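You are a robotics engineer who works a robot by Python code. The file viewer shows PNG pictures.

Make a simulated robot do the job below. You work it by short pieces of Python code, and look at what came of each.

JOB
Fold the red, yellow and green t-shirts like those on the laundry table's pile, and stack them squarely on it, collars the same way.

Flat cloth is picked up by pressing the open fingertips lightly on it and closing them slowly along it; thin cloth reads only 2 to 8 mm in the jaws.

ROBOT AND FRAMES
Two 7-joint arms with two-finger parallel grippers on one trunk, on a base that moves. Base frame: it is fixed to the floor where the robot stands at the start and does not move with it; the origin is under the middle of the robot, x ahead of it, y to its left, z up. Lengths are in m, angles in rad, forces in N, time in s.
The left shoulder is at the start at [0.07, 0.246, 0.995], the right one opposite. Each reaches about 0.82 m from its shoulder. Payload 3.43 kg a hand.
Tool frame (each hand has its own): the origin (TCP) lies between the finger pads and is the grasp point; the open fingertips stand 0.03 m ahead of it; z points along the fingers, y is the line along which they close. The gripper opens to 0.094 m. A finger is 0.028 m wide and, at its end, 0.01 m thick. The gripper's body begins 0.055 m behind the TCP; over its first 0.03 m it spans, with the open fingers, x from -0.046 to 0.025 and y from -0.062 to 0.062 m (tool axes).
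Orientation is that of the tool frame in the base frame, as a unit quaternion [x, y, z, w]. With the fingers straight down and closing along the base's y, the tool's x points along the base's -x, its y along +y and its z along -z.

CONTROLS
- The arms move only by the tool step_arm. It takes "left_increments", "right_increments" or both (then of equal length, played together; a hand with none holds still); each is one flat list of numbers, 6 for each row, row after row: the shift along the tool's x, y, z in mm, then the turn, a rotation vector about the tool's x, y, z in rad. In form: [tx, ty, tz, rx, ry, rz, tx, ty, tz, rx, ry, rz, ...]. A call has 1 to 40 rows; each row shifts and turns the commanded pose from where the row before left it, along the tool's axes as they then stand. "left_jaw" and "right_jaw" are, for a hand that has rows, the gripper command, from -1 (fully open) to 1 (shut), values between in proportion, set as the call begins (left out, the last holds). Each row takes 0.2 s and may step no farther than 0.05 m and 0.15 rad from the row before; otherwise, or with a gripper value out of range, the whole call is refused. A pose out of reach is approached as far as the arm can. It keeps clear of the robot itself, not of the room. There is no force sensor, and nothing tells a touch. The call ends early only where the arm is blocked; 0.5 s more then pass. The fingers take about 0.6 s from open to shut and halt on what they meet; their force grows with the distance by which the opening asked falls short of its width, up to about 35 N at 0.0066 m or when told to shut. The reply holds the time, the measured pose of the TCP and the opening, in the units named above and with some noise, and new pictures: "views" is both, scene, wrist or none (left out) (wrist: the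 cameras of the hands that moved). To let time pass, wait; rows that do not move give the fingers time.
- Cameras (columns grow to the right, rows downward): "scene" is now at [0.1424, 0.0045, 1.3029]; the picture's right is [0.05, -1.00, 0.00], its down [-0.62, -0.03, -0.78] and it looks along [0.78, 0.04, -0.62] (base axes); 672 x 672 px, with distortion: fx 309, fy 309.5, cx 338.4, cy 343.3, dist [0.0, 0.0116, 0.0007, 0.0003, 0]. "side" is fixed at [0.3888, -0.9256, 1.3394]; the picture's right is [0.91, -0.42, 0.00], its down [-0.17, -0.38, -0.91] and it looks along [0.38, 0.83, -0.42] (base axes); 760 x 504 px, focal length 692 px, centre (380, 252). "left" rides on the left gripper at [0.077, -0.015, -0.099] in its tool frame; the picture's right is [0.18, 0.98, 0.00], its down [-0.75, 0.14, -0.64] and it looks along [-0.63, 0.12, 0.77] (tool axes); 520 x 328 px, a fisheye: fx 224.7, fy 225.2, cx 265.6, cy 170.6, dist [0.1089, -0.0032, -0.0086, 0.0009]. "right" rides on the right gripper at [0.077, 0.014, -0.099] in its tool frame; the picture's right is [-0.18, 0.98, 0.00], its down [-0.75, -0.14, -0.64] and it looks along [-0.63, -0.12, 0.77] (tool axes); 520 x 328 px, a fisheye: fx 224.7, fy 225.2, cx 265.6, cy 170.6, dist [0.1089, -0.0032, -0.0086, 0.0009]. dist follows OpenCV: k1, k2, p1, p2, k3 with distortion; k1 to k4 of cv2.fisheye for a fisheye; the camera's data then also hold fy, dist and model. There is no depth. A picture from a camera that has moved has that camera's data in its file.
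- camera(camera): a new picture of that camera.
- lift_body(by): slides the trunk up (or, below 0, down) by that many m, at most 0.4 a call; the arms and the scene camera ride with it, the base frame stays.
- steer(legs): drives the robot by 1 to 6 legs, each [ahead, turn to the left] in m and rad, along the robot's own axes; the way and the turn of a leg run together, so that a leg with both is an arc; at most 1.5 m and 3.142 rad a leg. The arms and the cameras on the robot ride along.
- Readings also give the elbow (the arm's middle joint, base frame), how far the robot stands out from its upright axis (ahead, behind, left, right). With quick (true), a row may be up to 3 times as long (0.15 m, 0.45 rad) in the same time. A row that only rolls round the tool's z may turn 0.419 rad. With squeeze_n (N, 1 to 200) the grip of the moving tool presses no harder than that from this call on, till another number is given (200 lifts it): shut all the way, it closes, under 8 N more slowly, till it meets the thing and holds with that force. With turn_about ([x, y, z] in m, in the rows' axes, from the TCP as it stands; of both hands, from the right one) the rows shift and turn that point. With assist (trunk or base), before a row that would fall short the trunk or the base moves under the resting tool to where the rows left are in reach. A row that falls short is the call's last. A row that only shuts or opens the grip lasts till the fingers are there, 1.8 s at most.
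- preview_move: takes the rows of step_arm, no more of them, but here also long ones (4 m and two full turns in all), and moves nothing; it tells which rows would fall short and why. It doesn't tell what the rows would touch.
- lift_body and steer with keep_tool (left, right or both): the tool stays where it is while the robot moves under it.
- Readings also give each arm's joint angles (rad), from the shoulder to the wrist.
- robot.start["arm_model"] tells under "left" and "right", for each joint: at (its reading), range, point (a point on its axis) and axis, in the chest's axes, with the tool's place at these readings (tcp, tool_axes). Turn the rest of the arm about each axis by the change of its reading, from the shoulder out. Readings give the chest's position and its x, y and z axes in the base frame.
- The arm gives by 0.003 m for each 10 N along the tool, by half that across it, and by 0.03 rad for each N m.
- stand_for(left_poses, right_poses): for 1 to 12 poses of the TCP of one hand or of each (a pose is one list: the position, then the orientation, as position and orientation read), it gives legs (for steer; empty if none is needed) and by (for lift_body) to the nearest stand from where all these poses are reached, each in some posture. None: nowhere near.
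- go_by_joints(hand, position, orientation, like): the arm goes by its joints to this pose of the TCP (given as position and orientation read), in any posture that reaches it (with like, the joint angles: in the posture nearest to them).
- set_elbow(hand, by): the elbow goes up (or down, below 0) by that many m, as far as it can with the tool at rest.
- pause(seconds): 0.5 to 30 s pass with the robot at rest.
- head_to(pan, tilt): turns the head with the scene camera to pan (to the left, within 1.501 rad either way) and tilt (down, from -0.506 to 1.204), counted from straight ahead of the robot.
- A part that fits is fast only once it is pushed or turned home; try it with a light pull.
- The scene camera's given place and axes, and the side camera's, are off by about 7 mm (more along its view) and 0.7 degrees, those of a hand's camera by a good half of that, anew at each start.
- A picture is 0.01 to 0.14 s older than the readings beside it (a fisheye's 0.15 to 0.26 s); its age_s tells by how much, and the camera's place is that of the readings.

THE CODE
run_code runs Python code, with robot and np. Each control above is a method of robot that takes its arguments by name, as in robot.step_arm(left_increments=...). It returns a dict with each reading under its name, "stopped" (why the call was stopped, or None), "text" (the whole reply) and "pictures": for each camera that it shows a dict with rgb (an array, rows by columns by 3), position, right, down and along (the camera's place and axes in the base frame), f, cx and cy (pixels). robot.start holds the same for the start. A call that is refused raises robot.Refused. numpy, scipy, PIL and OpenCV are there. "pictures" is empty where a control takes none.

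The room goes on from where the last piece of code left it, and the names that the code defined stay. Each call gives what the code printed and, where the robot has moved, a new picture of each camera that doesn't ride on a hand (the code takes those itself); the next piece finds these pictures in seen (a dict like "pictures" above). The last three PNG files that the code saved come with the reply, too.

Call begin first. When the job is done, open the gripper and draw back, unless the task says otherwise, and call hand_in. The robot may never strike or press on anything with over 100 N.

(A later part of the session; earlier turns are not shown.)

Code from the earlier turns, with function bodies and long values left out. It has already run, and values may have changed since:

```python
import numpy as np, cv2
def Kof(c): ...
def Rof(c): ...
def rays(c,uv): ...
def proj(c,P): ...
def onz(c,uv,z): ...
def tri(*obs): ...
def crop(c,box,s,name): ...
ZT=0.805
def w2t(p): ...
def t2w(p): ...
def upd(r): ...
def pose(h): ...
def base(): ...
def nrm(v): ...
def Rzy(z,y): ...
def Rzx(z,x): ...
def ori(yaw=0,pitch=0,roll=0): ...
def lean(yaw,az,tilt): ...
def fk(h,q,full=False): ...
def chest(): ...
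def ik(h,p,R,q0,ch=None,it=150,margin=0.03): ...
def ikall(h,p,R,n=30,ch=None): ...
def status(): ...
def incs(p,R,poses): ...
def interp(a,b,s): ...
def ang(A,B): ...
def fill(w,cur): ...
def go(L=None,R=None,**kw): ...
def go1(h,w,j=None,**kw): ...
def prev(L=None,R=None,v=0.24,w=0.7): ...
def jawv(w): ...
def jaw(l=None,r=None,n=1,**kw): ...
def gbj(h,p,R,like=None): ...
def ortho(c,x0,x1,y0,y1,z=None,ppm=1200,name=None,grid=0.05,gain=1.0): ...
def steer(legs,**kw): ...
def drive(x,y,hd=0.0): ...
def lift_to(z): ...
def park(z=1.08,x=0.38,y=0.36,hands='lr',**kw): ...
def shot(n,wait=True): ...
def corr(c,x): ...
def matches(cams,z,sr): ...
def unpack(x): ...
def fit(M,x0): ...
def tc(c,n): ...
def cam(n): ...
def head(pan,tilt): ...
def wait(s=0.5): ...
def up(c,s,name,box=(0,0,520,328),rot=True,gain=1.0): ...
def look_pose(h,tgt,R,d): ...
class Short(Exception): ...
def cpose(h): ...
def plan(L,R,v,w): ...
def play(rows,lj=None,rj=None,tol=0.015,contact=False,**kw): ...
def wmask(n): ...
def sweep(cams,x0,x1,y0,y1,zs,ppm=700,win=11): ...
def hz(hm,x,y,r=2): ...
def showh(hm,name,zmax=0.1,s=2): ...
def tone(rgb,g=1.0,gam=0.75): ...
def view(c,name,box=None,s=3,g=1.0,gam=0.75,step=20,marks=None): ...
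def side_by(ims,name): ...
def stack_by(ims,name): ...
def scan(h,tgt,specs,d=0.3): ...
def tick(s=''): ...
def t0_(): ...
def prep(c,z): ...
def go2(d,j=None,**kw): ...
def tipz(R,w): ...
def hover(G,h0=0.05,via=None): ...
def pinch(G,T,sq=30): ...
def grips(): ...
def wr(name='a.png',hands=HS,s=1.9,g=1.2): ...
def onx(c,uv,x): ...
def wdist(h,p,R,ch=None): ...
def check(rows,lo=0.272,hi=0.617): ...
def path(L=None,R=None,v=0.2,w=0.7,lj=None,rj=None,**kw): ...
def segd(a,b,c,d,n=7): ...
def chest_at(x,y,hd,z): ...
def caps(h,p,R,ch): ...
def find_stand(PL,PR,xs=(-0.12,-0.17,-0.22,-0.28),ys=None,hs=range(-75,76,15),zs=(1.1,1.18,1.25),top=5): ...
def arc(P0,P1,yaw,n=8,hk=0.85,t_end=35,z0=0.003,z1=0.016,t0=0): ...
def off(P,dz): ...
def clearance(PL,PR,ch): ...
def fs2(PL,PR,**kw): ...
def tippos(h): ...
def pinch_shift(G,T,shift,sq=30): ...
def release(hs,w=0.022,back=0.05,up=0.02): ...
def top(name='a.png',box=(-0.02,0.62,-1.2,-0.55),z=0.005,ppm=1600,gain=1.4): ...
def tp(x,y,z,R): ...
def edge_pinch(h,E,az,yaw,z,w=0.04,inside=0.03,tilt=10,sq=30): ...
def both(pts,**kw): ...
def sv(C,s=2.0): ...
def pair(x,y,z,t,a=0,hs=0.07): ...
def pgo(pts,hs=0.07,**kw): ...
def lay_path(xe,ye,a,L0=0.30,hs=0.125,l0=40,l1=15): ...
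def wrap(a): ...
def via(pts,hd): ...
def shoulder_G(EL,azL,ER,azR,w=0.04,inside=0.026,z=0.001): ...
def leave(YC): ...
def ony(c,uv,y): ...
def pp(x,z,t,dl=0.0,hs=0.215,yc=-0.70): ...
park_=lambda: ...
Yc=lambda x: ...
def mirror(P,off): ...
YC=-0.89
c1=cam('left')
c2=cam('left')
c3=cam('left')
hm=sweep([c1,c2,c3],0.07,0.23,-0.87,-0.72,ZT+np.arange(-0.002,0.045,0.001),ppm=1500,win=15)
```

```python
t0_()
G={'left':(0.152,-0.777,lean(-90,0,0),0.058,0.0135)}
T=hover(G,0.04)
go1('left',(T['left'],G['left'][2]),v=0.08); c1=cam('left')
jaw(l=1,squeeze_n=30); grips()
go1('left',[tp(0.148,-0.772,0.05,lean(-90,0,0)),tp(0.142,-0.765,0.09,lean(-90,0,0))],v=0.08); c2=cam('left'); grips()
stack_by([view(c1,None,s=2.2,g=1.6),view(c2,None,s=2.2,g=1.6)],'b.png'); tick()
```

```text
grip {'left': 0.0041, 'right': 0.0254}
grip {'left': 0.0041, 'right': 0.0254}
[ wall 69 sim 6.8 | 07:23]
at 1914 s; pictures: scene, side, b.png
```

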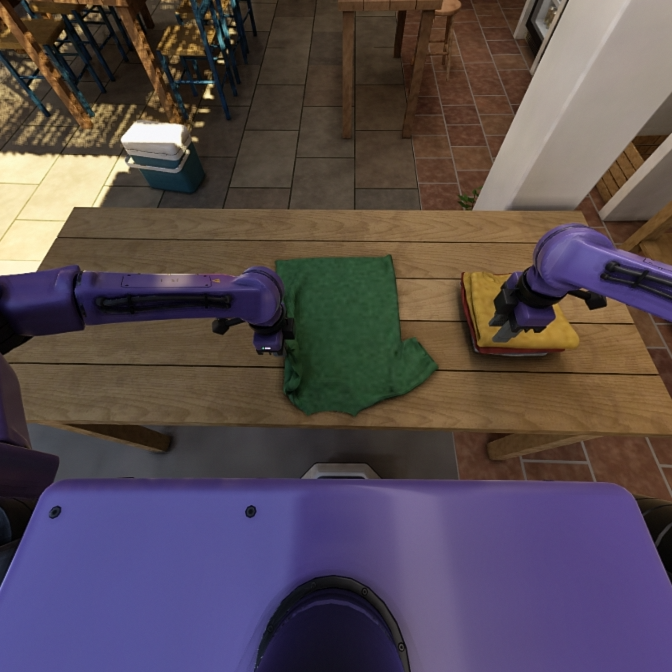

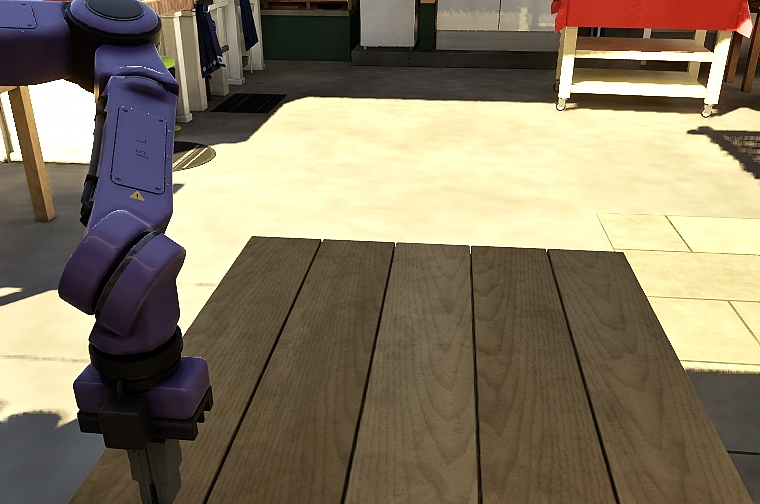

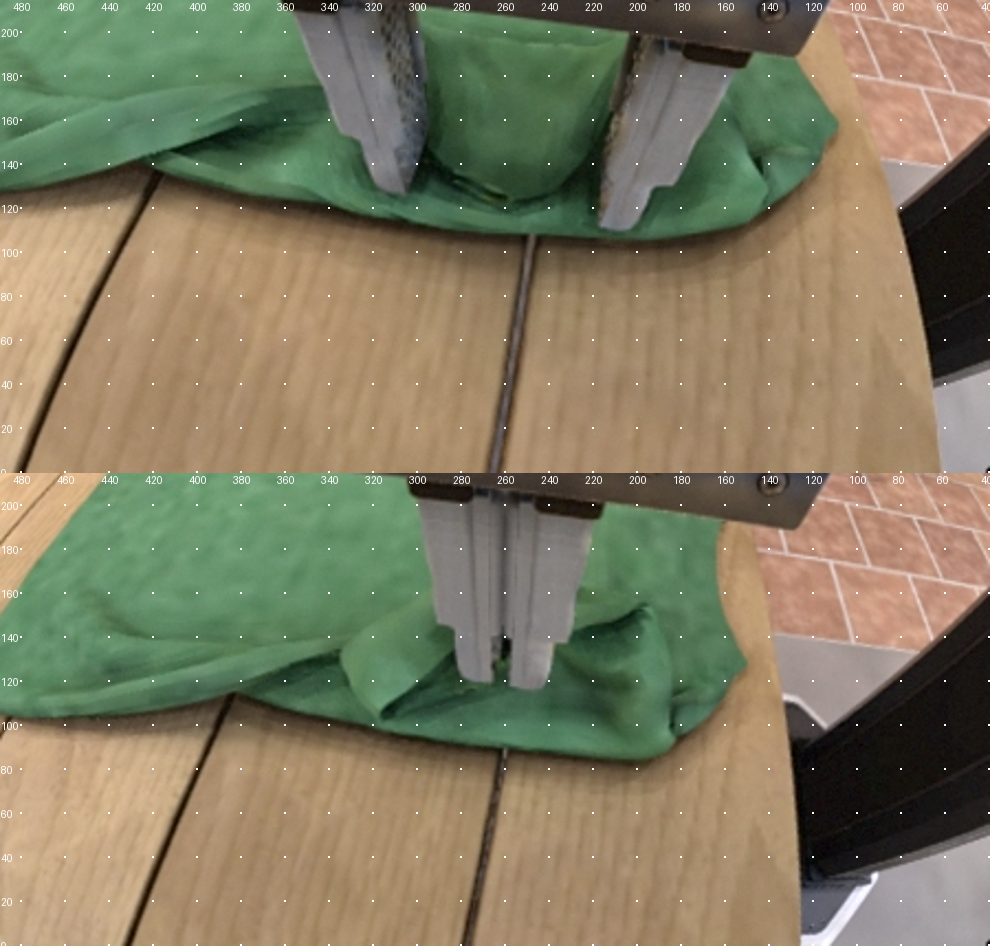

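```python
t0_()
go1('left',[tp(0.138,-0.735,0.095,lean(-90,-90,8)),tp(0.134,-0.69,0.07,lean(-90,-90,18)),tp(0.132,-0.655,0.038,lean(-90,-90,25)),tp(0.132,-0.640,0.012,lean(-90,-90,25))],v=0.08); c2=cam('left'); grips()
view(c2,'b.png',s=2.2,g=1.6); c=top('a.png',box=(-0.02,0.62,YC-0.33,YC+0.33),gain=1.8); tick()
```

```text
grip {'left': 0.0041, 'right': 0.0254}
[ wall 52 sim 3.1 | 07:24]
at 1917 s; pictures: scene, side, b.png, a.png
```

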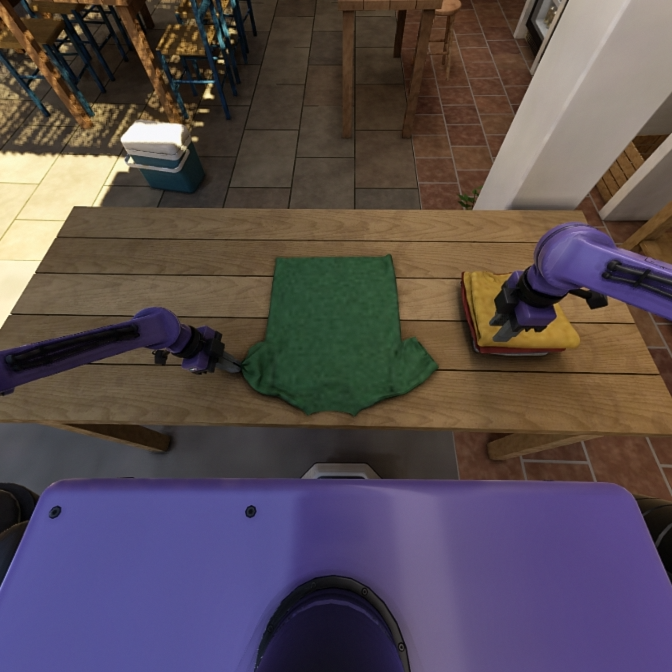

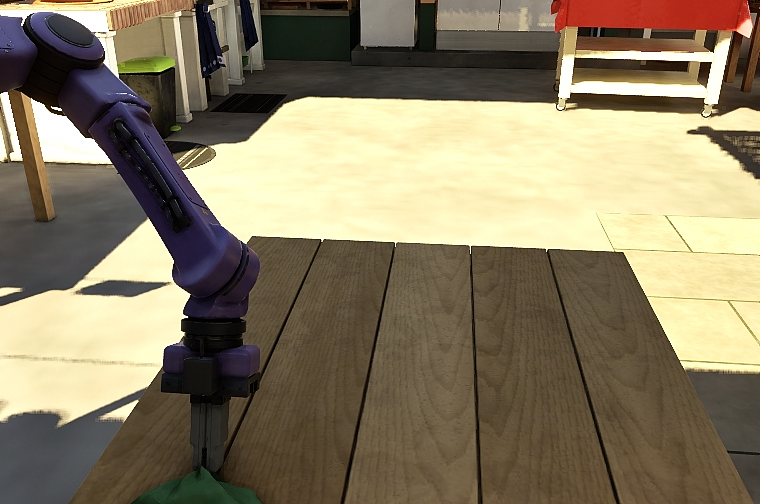

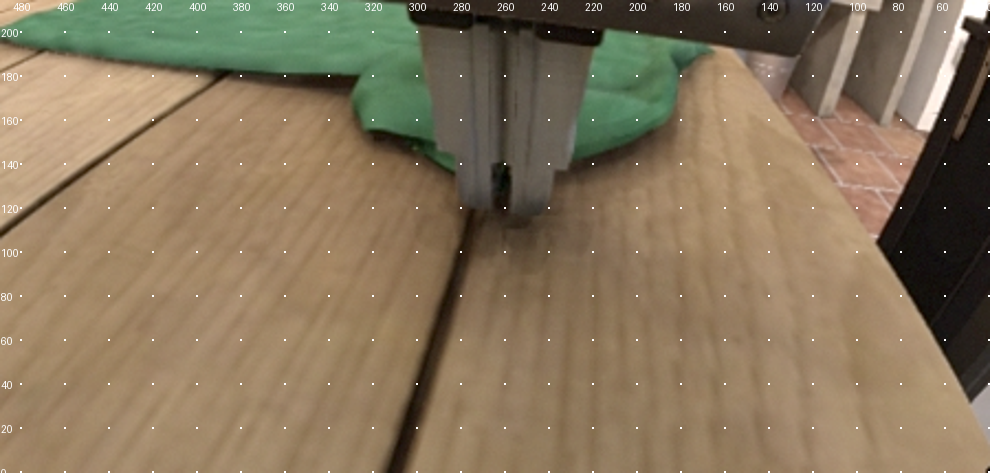

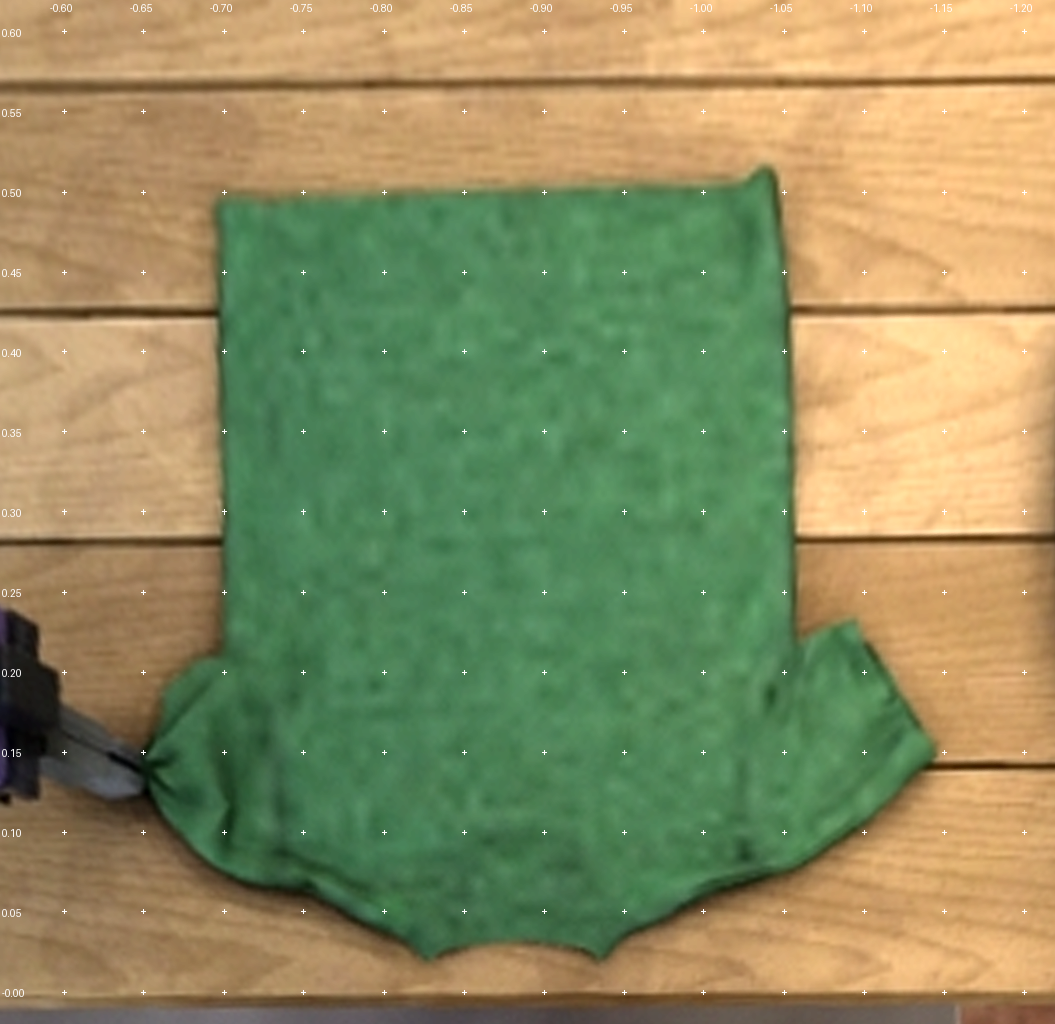

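```python
t0_()
go1('left',tp(0.128,-0.628,0.007,lean(-90,-90,25)),v=0.05)
jaw(l=jawv(0.06),n=3); go1('left',[pose('left')[0]+[0,0.02,0.04],look_pose('left',[0.14,-0.69,ZT],lean(-90,-90,8),0.23)],v=0.18); wait(0.5)
c2=cam('left'); view(c2,'b.png',s=2.2,g=1.6); ortho(c2,0.04,0.26,-0.80,-0.59,z=ZT+0.005,ppm=3500,name='c.png',grid=0.02,gain=1.8)
go1('left',([0.2,-0.45,1.05],lean(-90,0,0)),v=0.24)
c=top('a.png',box=(-0.02,0.62,YC-0.33,YC+0.33),gain=1.8); tick()
```

```text
[ wall 34 sim 6.2 | 07:25]
at 1923 s; pictures: scene, side, b.png, c.png, a.png
```

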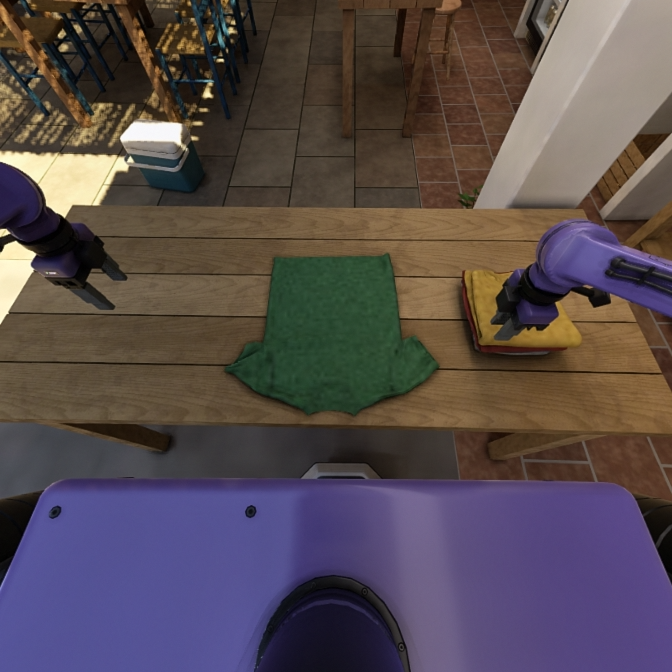

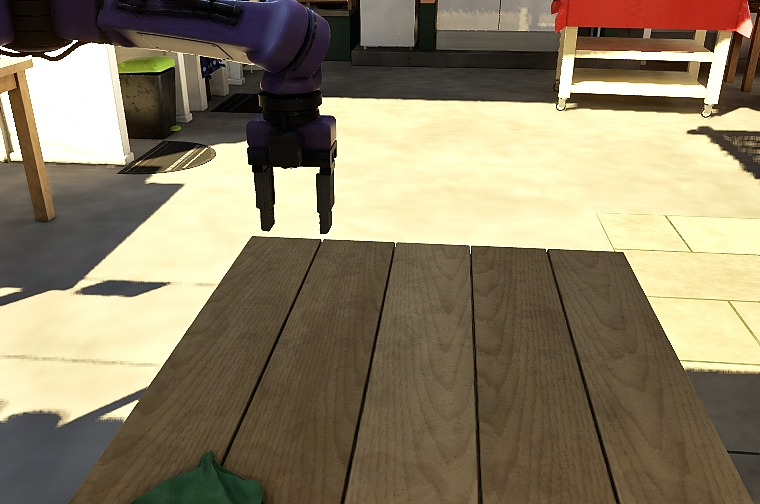

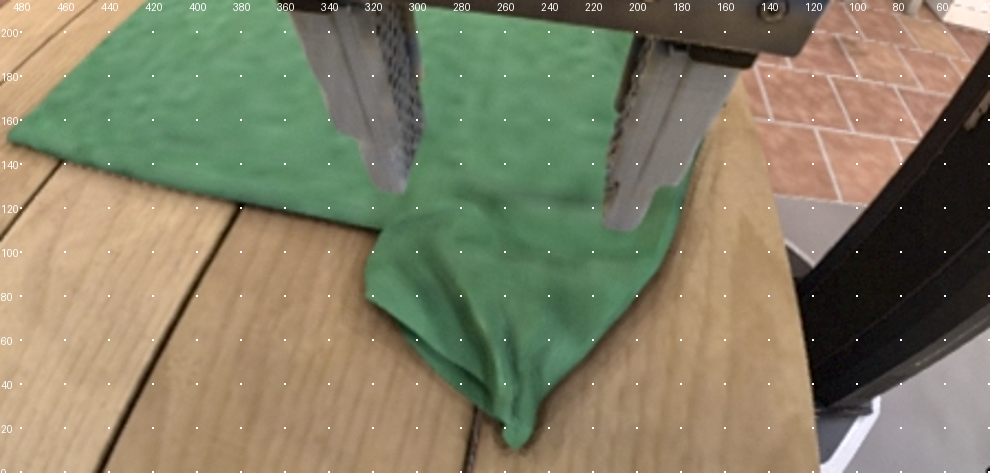

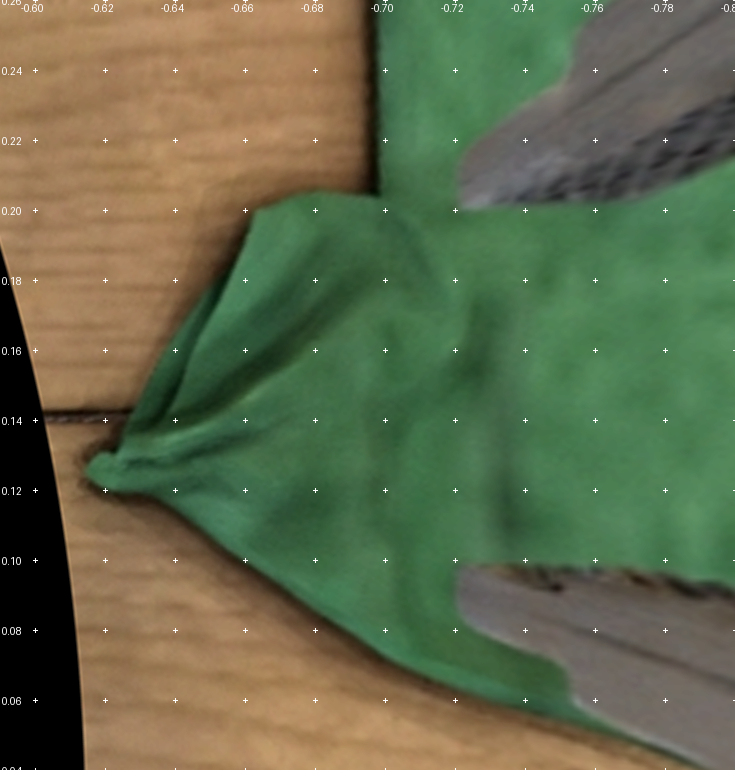

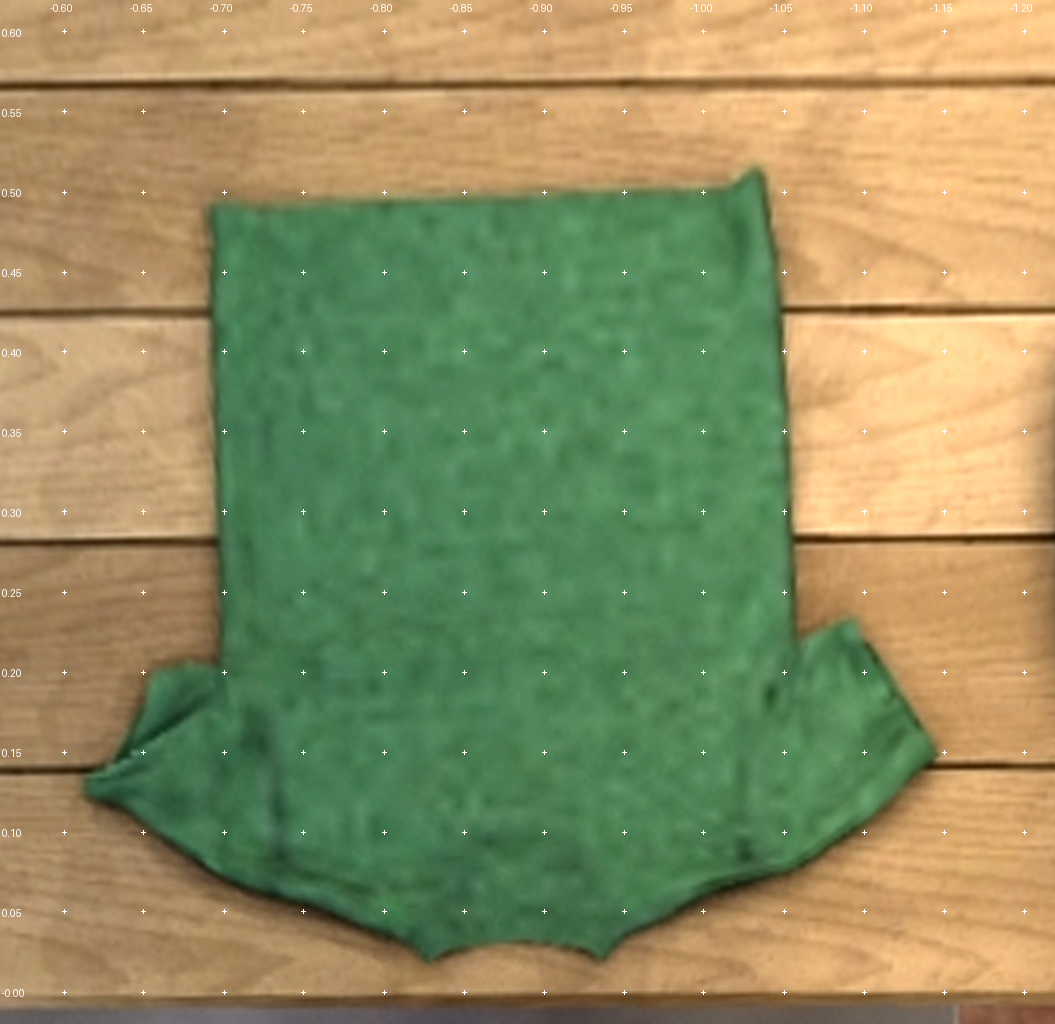

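```python
t0_()
G={'left':(0.188,-0.674,lean(-60,0,0),0.0,0.001)}
T=hover(G,0.04)
go1('left',(T['left'],G['left'][2]),v=0.08,contact=True)
go1('left',(T['left']+[0.016,0.010,0],G['left'][2]),v=0.04,contact=True)
go1('left',[pose('left')[0]+[0,0,0.05],look_pose('left',[0.14,-0.69,ZT],lean(-90,-90,8),0.23)],v=0.18); jaw(l=-1,n=3)
c2=cam('left'); view(c2,'b.png',s=2.2,g=1.6); ortho(c2,0.04,0.26,-0.80,-0.59,z=ZT+0.005,ppm=3500,name='c.png',grid=0.02,gain=1.8)
go2({'left':([0.2,-0.5,1.07],lean(-90,0,0)),'right':([0.16,-1.3,1.08],lean(90,0,0))},v=0.24)
via([(-0.25,-0.75)],0)
c=top('a.png',box=(-0.02,0.56,-1.19,-0.57),ppm=1800,gain=1.8); tick()
```

```text
legs [[0.0, 1.397], [0.16, 0.0], [0.0, -1.422]]
base [-0.2419 -0.7515 -0.015 ]
[ wall 69 sim 18.3 | 07:26]
at 1941 s; pictures: scene, side, b.png, c.png, a.png
```

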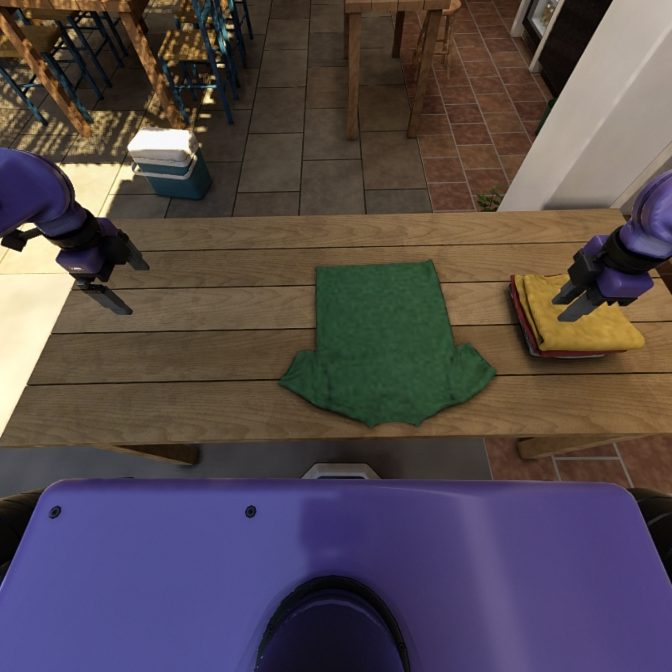

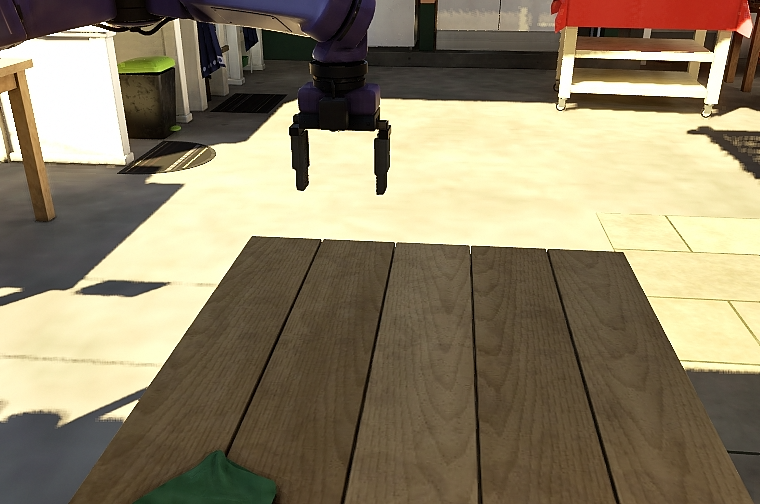

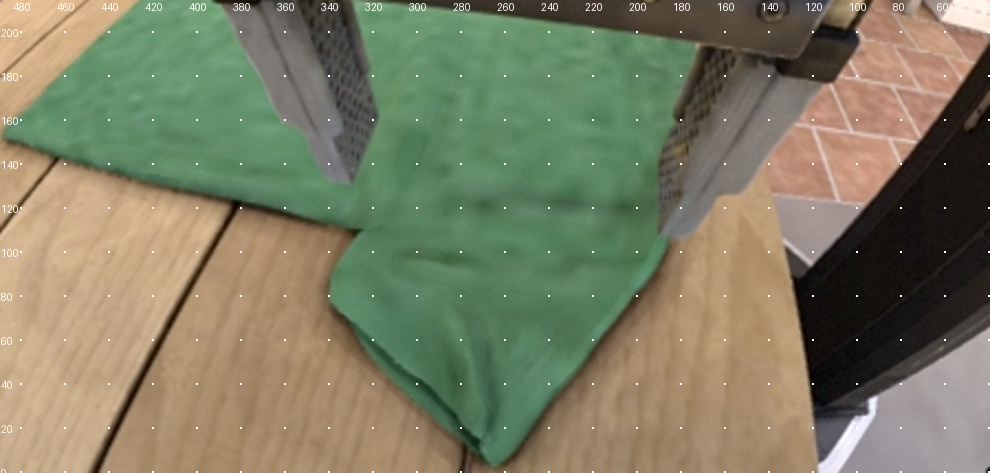

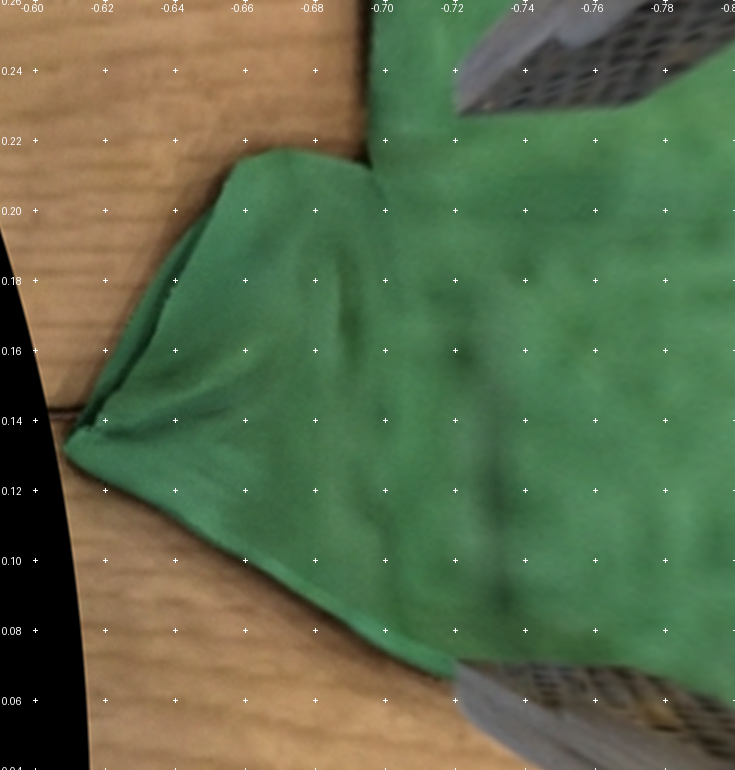

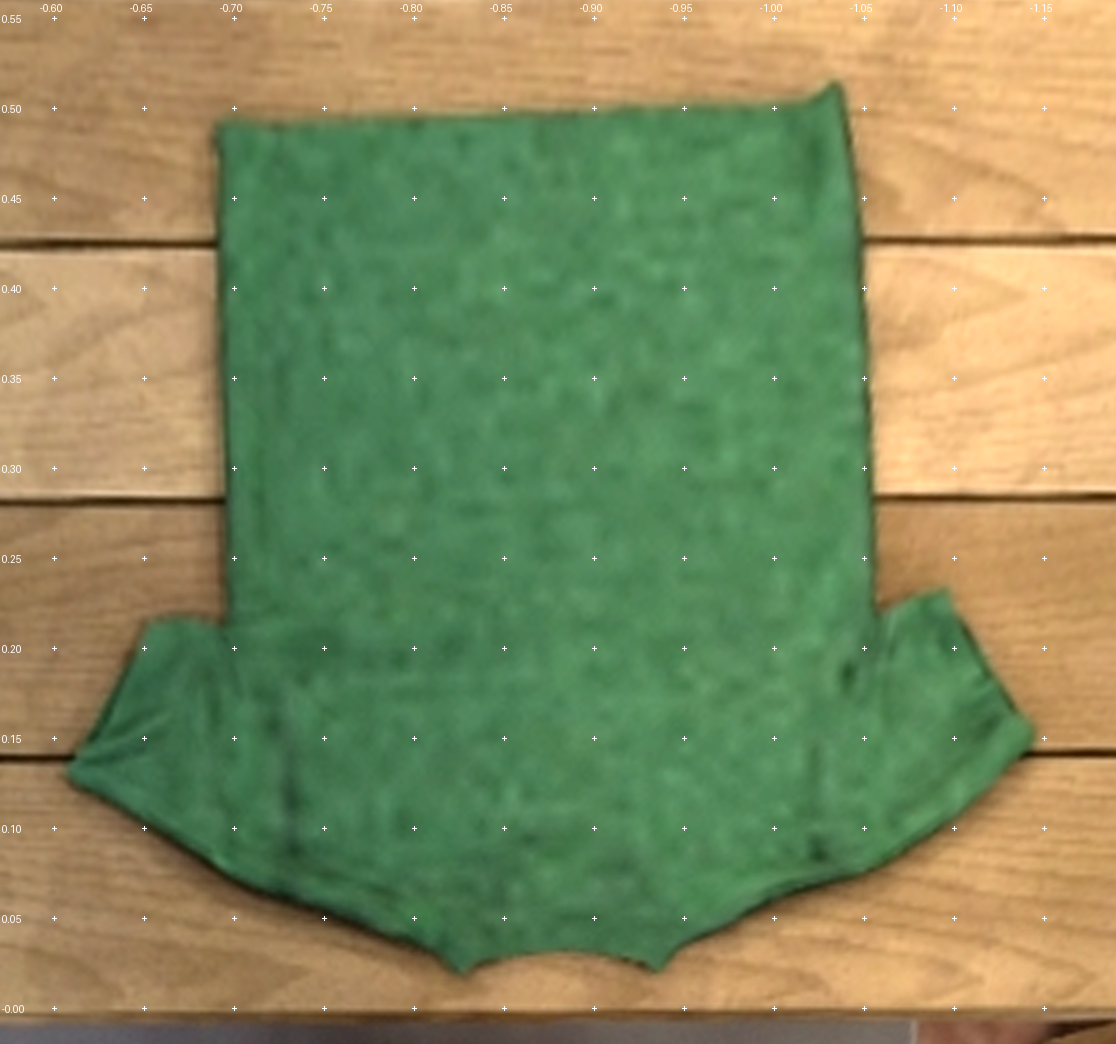

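```python
t0_()
Yc=lambda x:-0.8825+0.031*x
go1('right',tp(0.15,-1.13,0.22,lean(2,0,0)),v=0.24)
G={'right':(0.152,-1.133,lean(2,0,0),0.044,-0.0003)}
T=hover(G,0.04)
c1=cam('right'); view(c1,'a.png',s=2.4,g=1.6)
ortho(c1,0.08,0.26,-1.2,-1.0,z=ZT+0.004,ppm=4000,name='b.png',grid=0.02,gain=1.8); tick()
```

```text
[ wall 12 sim 5.1 | 07:27]
at 1946 s; pictures: scene, side, a.png, b.png
```

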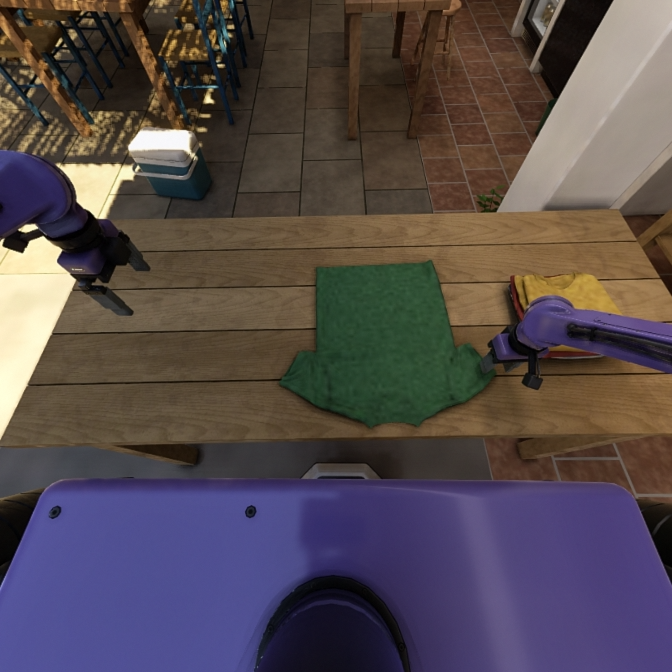

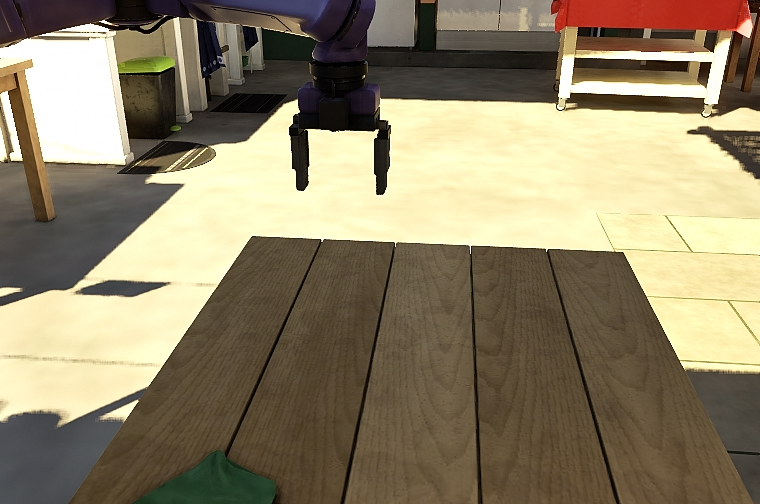

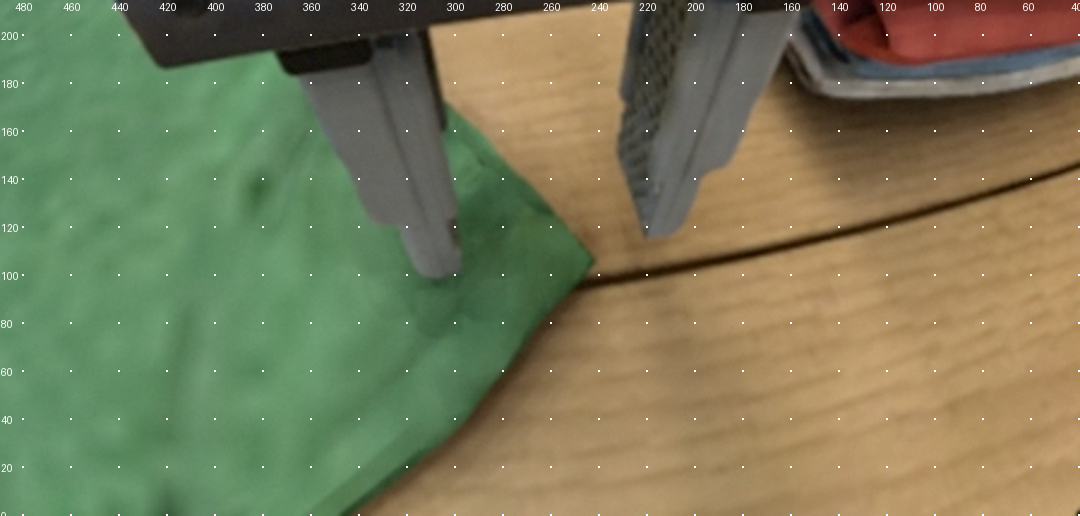

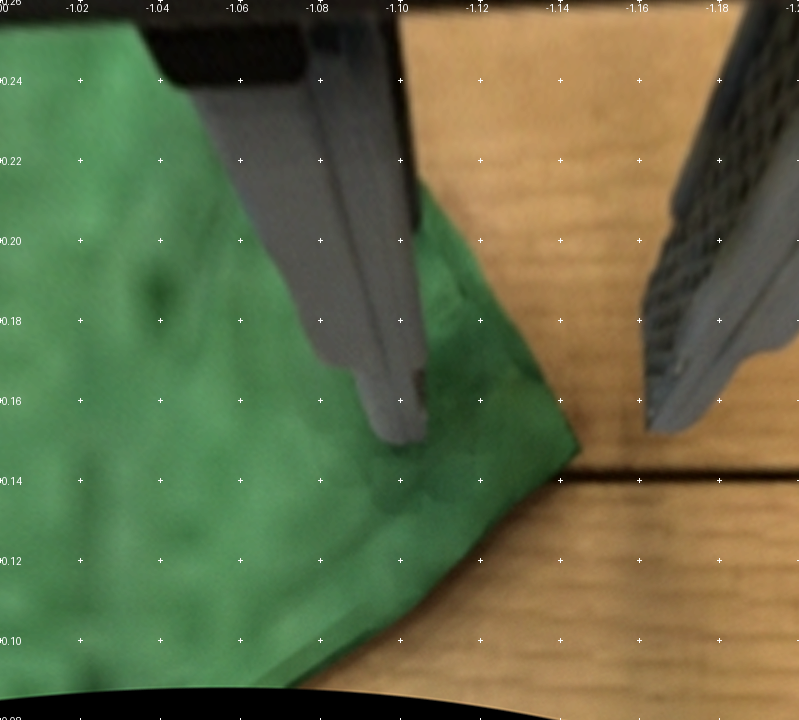

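```python
t0_()
T['right']=T['right']+[-0.002,-0.002,0]
pinch_shift(G,T,{'right':np.array([-0.0005,0.014])})
P0=tippos('right')[:2]; P1=mirror((0.149,-1.112),-0.099)+[-0.004,0]; print(P0,P1)
A=arc(P0,P1,2,hk=0.8,z1=0.02)
go1('right',A[1:],v=0.14); grips()
c=top('a.png',box=(-0.02,0.56,-1.19,-0.57),ppm=1800,gain=1.8); tick()
```

```text
down {'right': array([-0.001 ,  0.0024,  0.0029])}
grip {'left': 0.0937, 'right': 0.0031}
[ 0.149 -1.119] [ 0.1366 -0.842 ]
grip {'left': 0.0937, 'right': 0.0029}
[ wall 80 sim 6.3 | 07:28]
at 1953 s; pictures: scene, side, a.png
```

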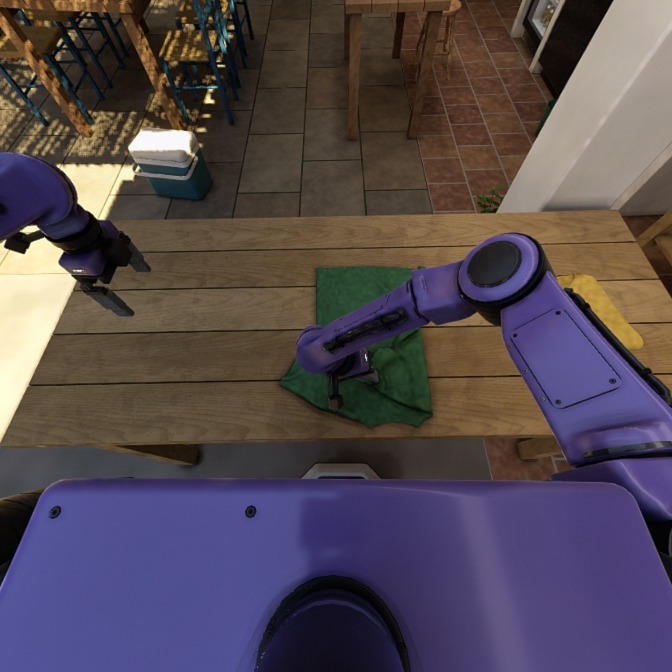

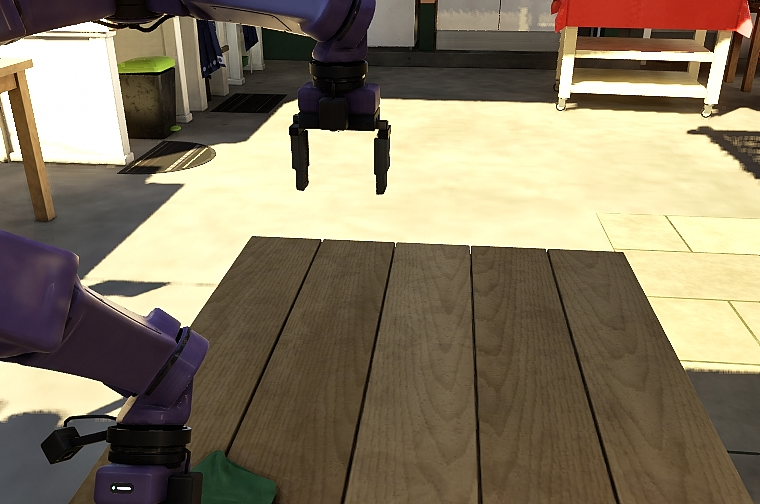

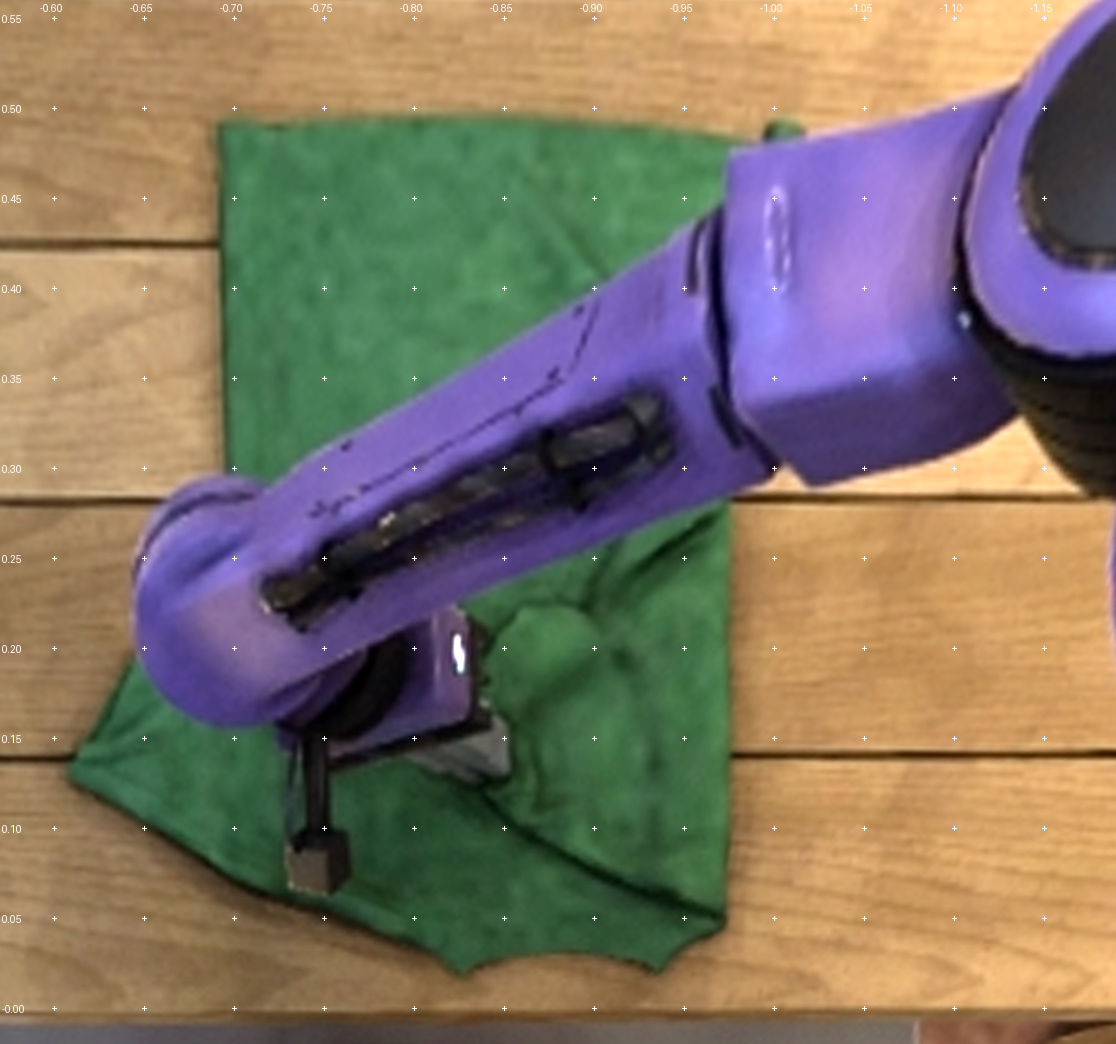

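```python
t0_()
release(['right'])
go1('right',[tp(0.15,-0.86,0.16,lean(0,-90,10)),tp(0.17,-1.2,0.27,lean(0,0,0))],v=0.22)
c=top('a.png',box=(-0.02,0.56,-1.19,-0.57),ppm=1800,gain=1.8); tick()
```

```text
[ wall 34 sim 5.1 | 07:29]
at 1958 s; pictures: scene, side, a.png
```

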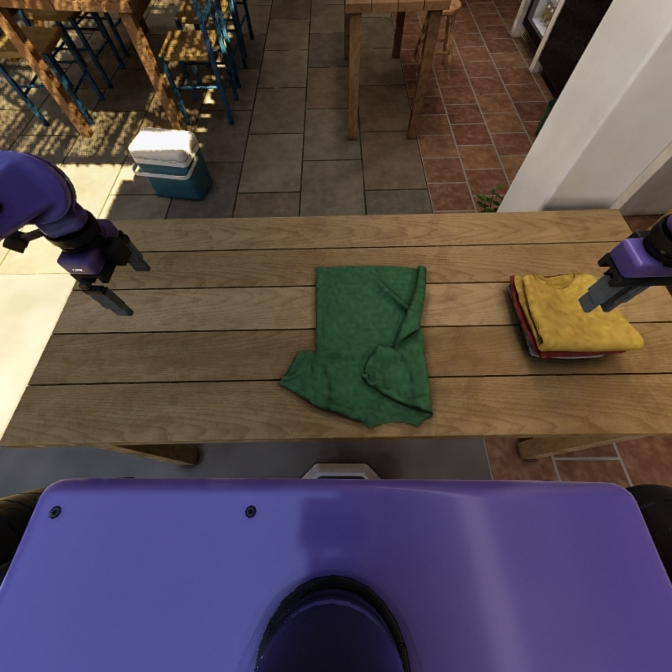

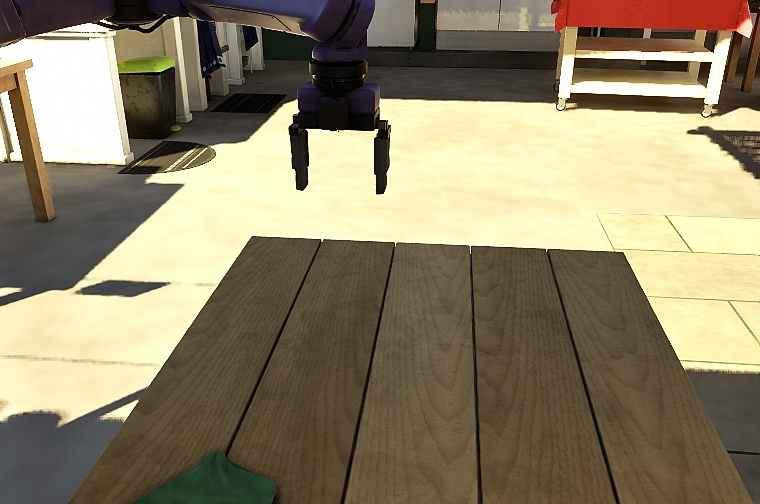

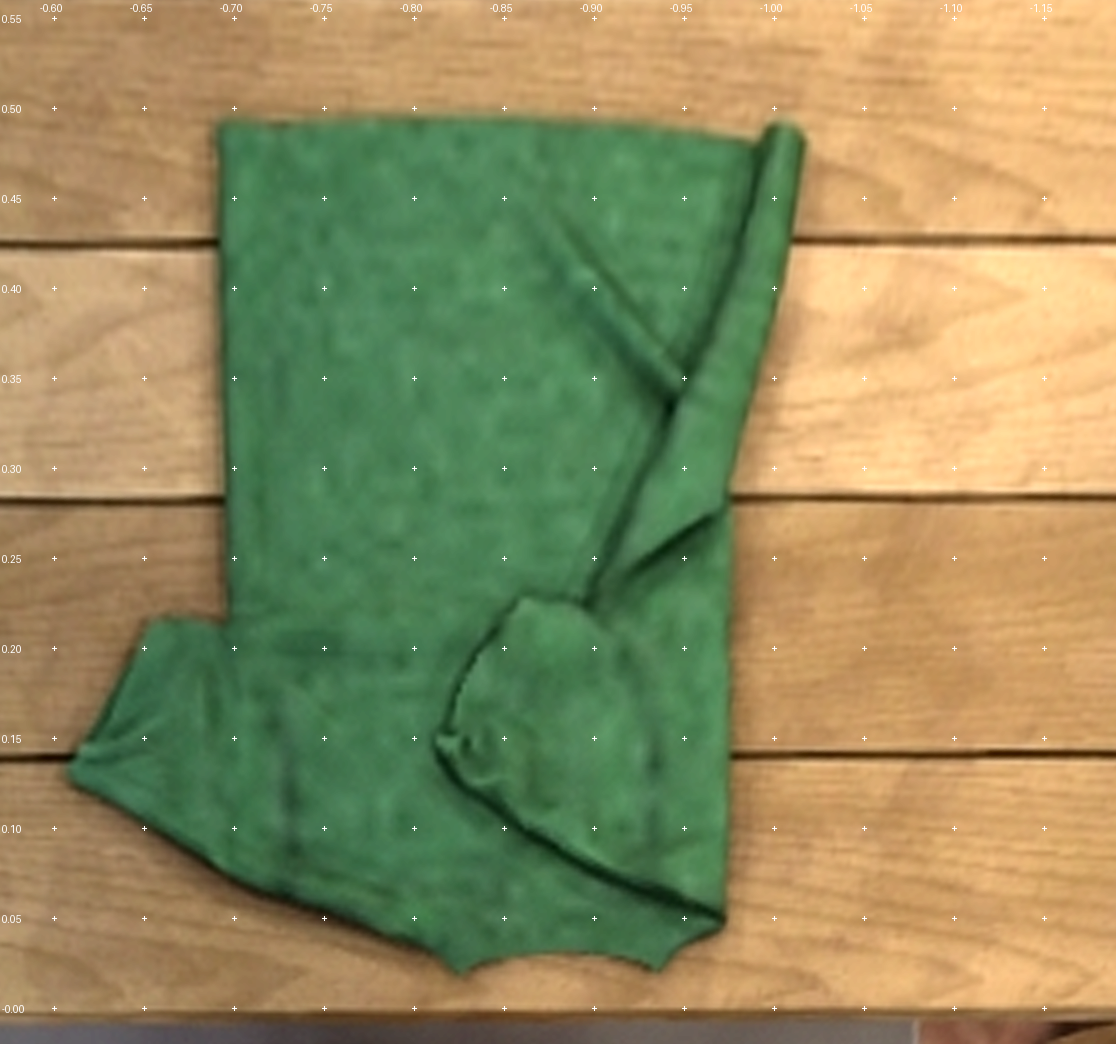

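```python
t0_()
go1('right',tp(0.22,-1.05,0.25,lean(0,0,0)),v=0.22)
b=base(); steer([[-0.11-b[0],0]]); lift_to(1.19); print(base())
go1('right',tp(0.46,-1.0,0.09,lean(170,0,0)) if False else tp(0.47,-1.0,0.07,lean(-8,0,0)),v=0.22,j=jawv(0.044)); wait(0.5)
c1=cam('right')
go1('right',tp(0.47,-1.0,0.06,lean(-8,-90,22)),v=0.22); wait(0.5); c2=cam('right')
stack_by([view(c1,None,s=2.2,g=1.6),view(c2,None,s=2.2,g=1.6)],'a.png')
ortho(c1,0.38,0.53,-1.06,-0.90,z=ZT+0.012,ppm=4000,name='b.png',grid=0.02,gain=1.8); tick()
```

```text
[-0.1125 -0.7567 -0.015 ]
[ wall 22 sim 7.9 | 07:30]
at 1966 s; pictures: scene, side, a.png, b.png
```

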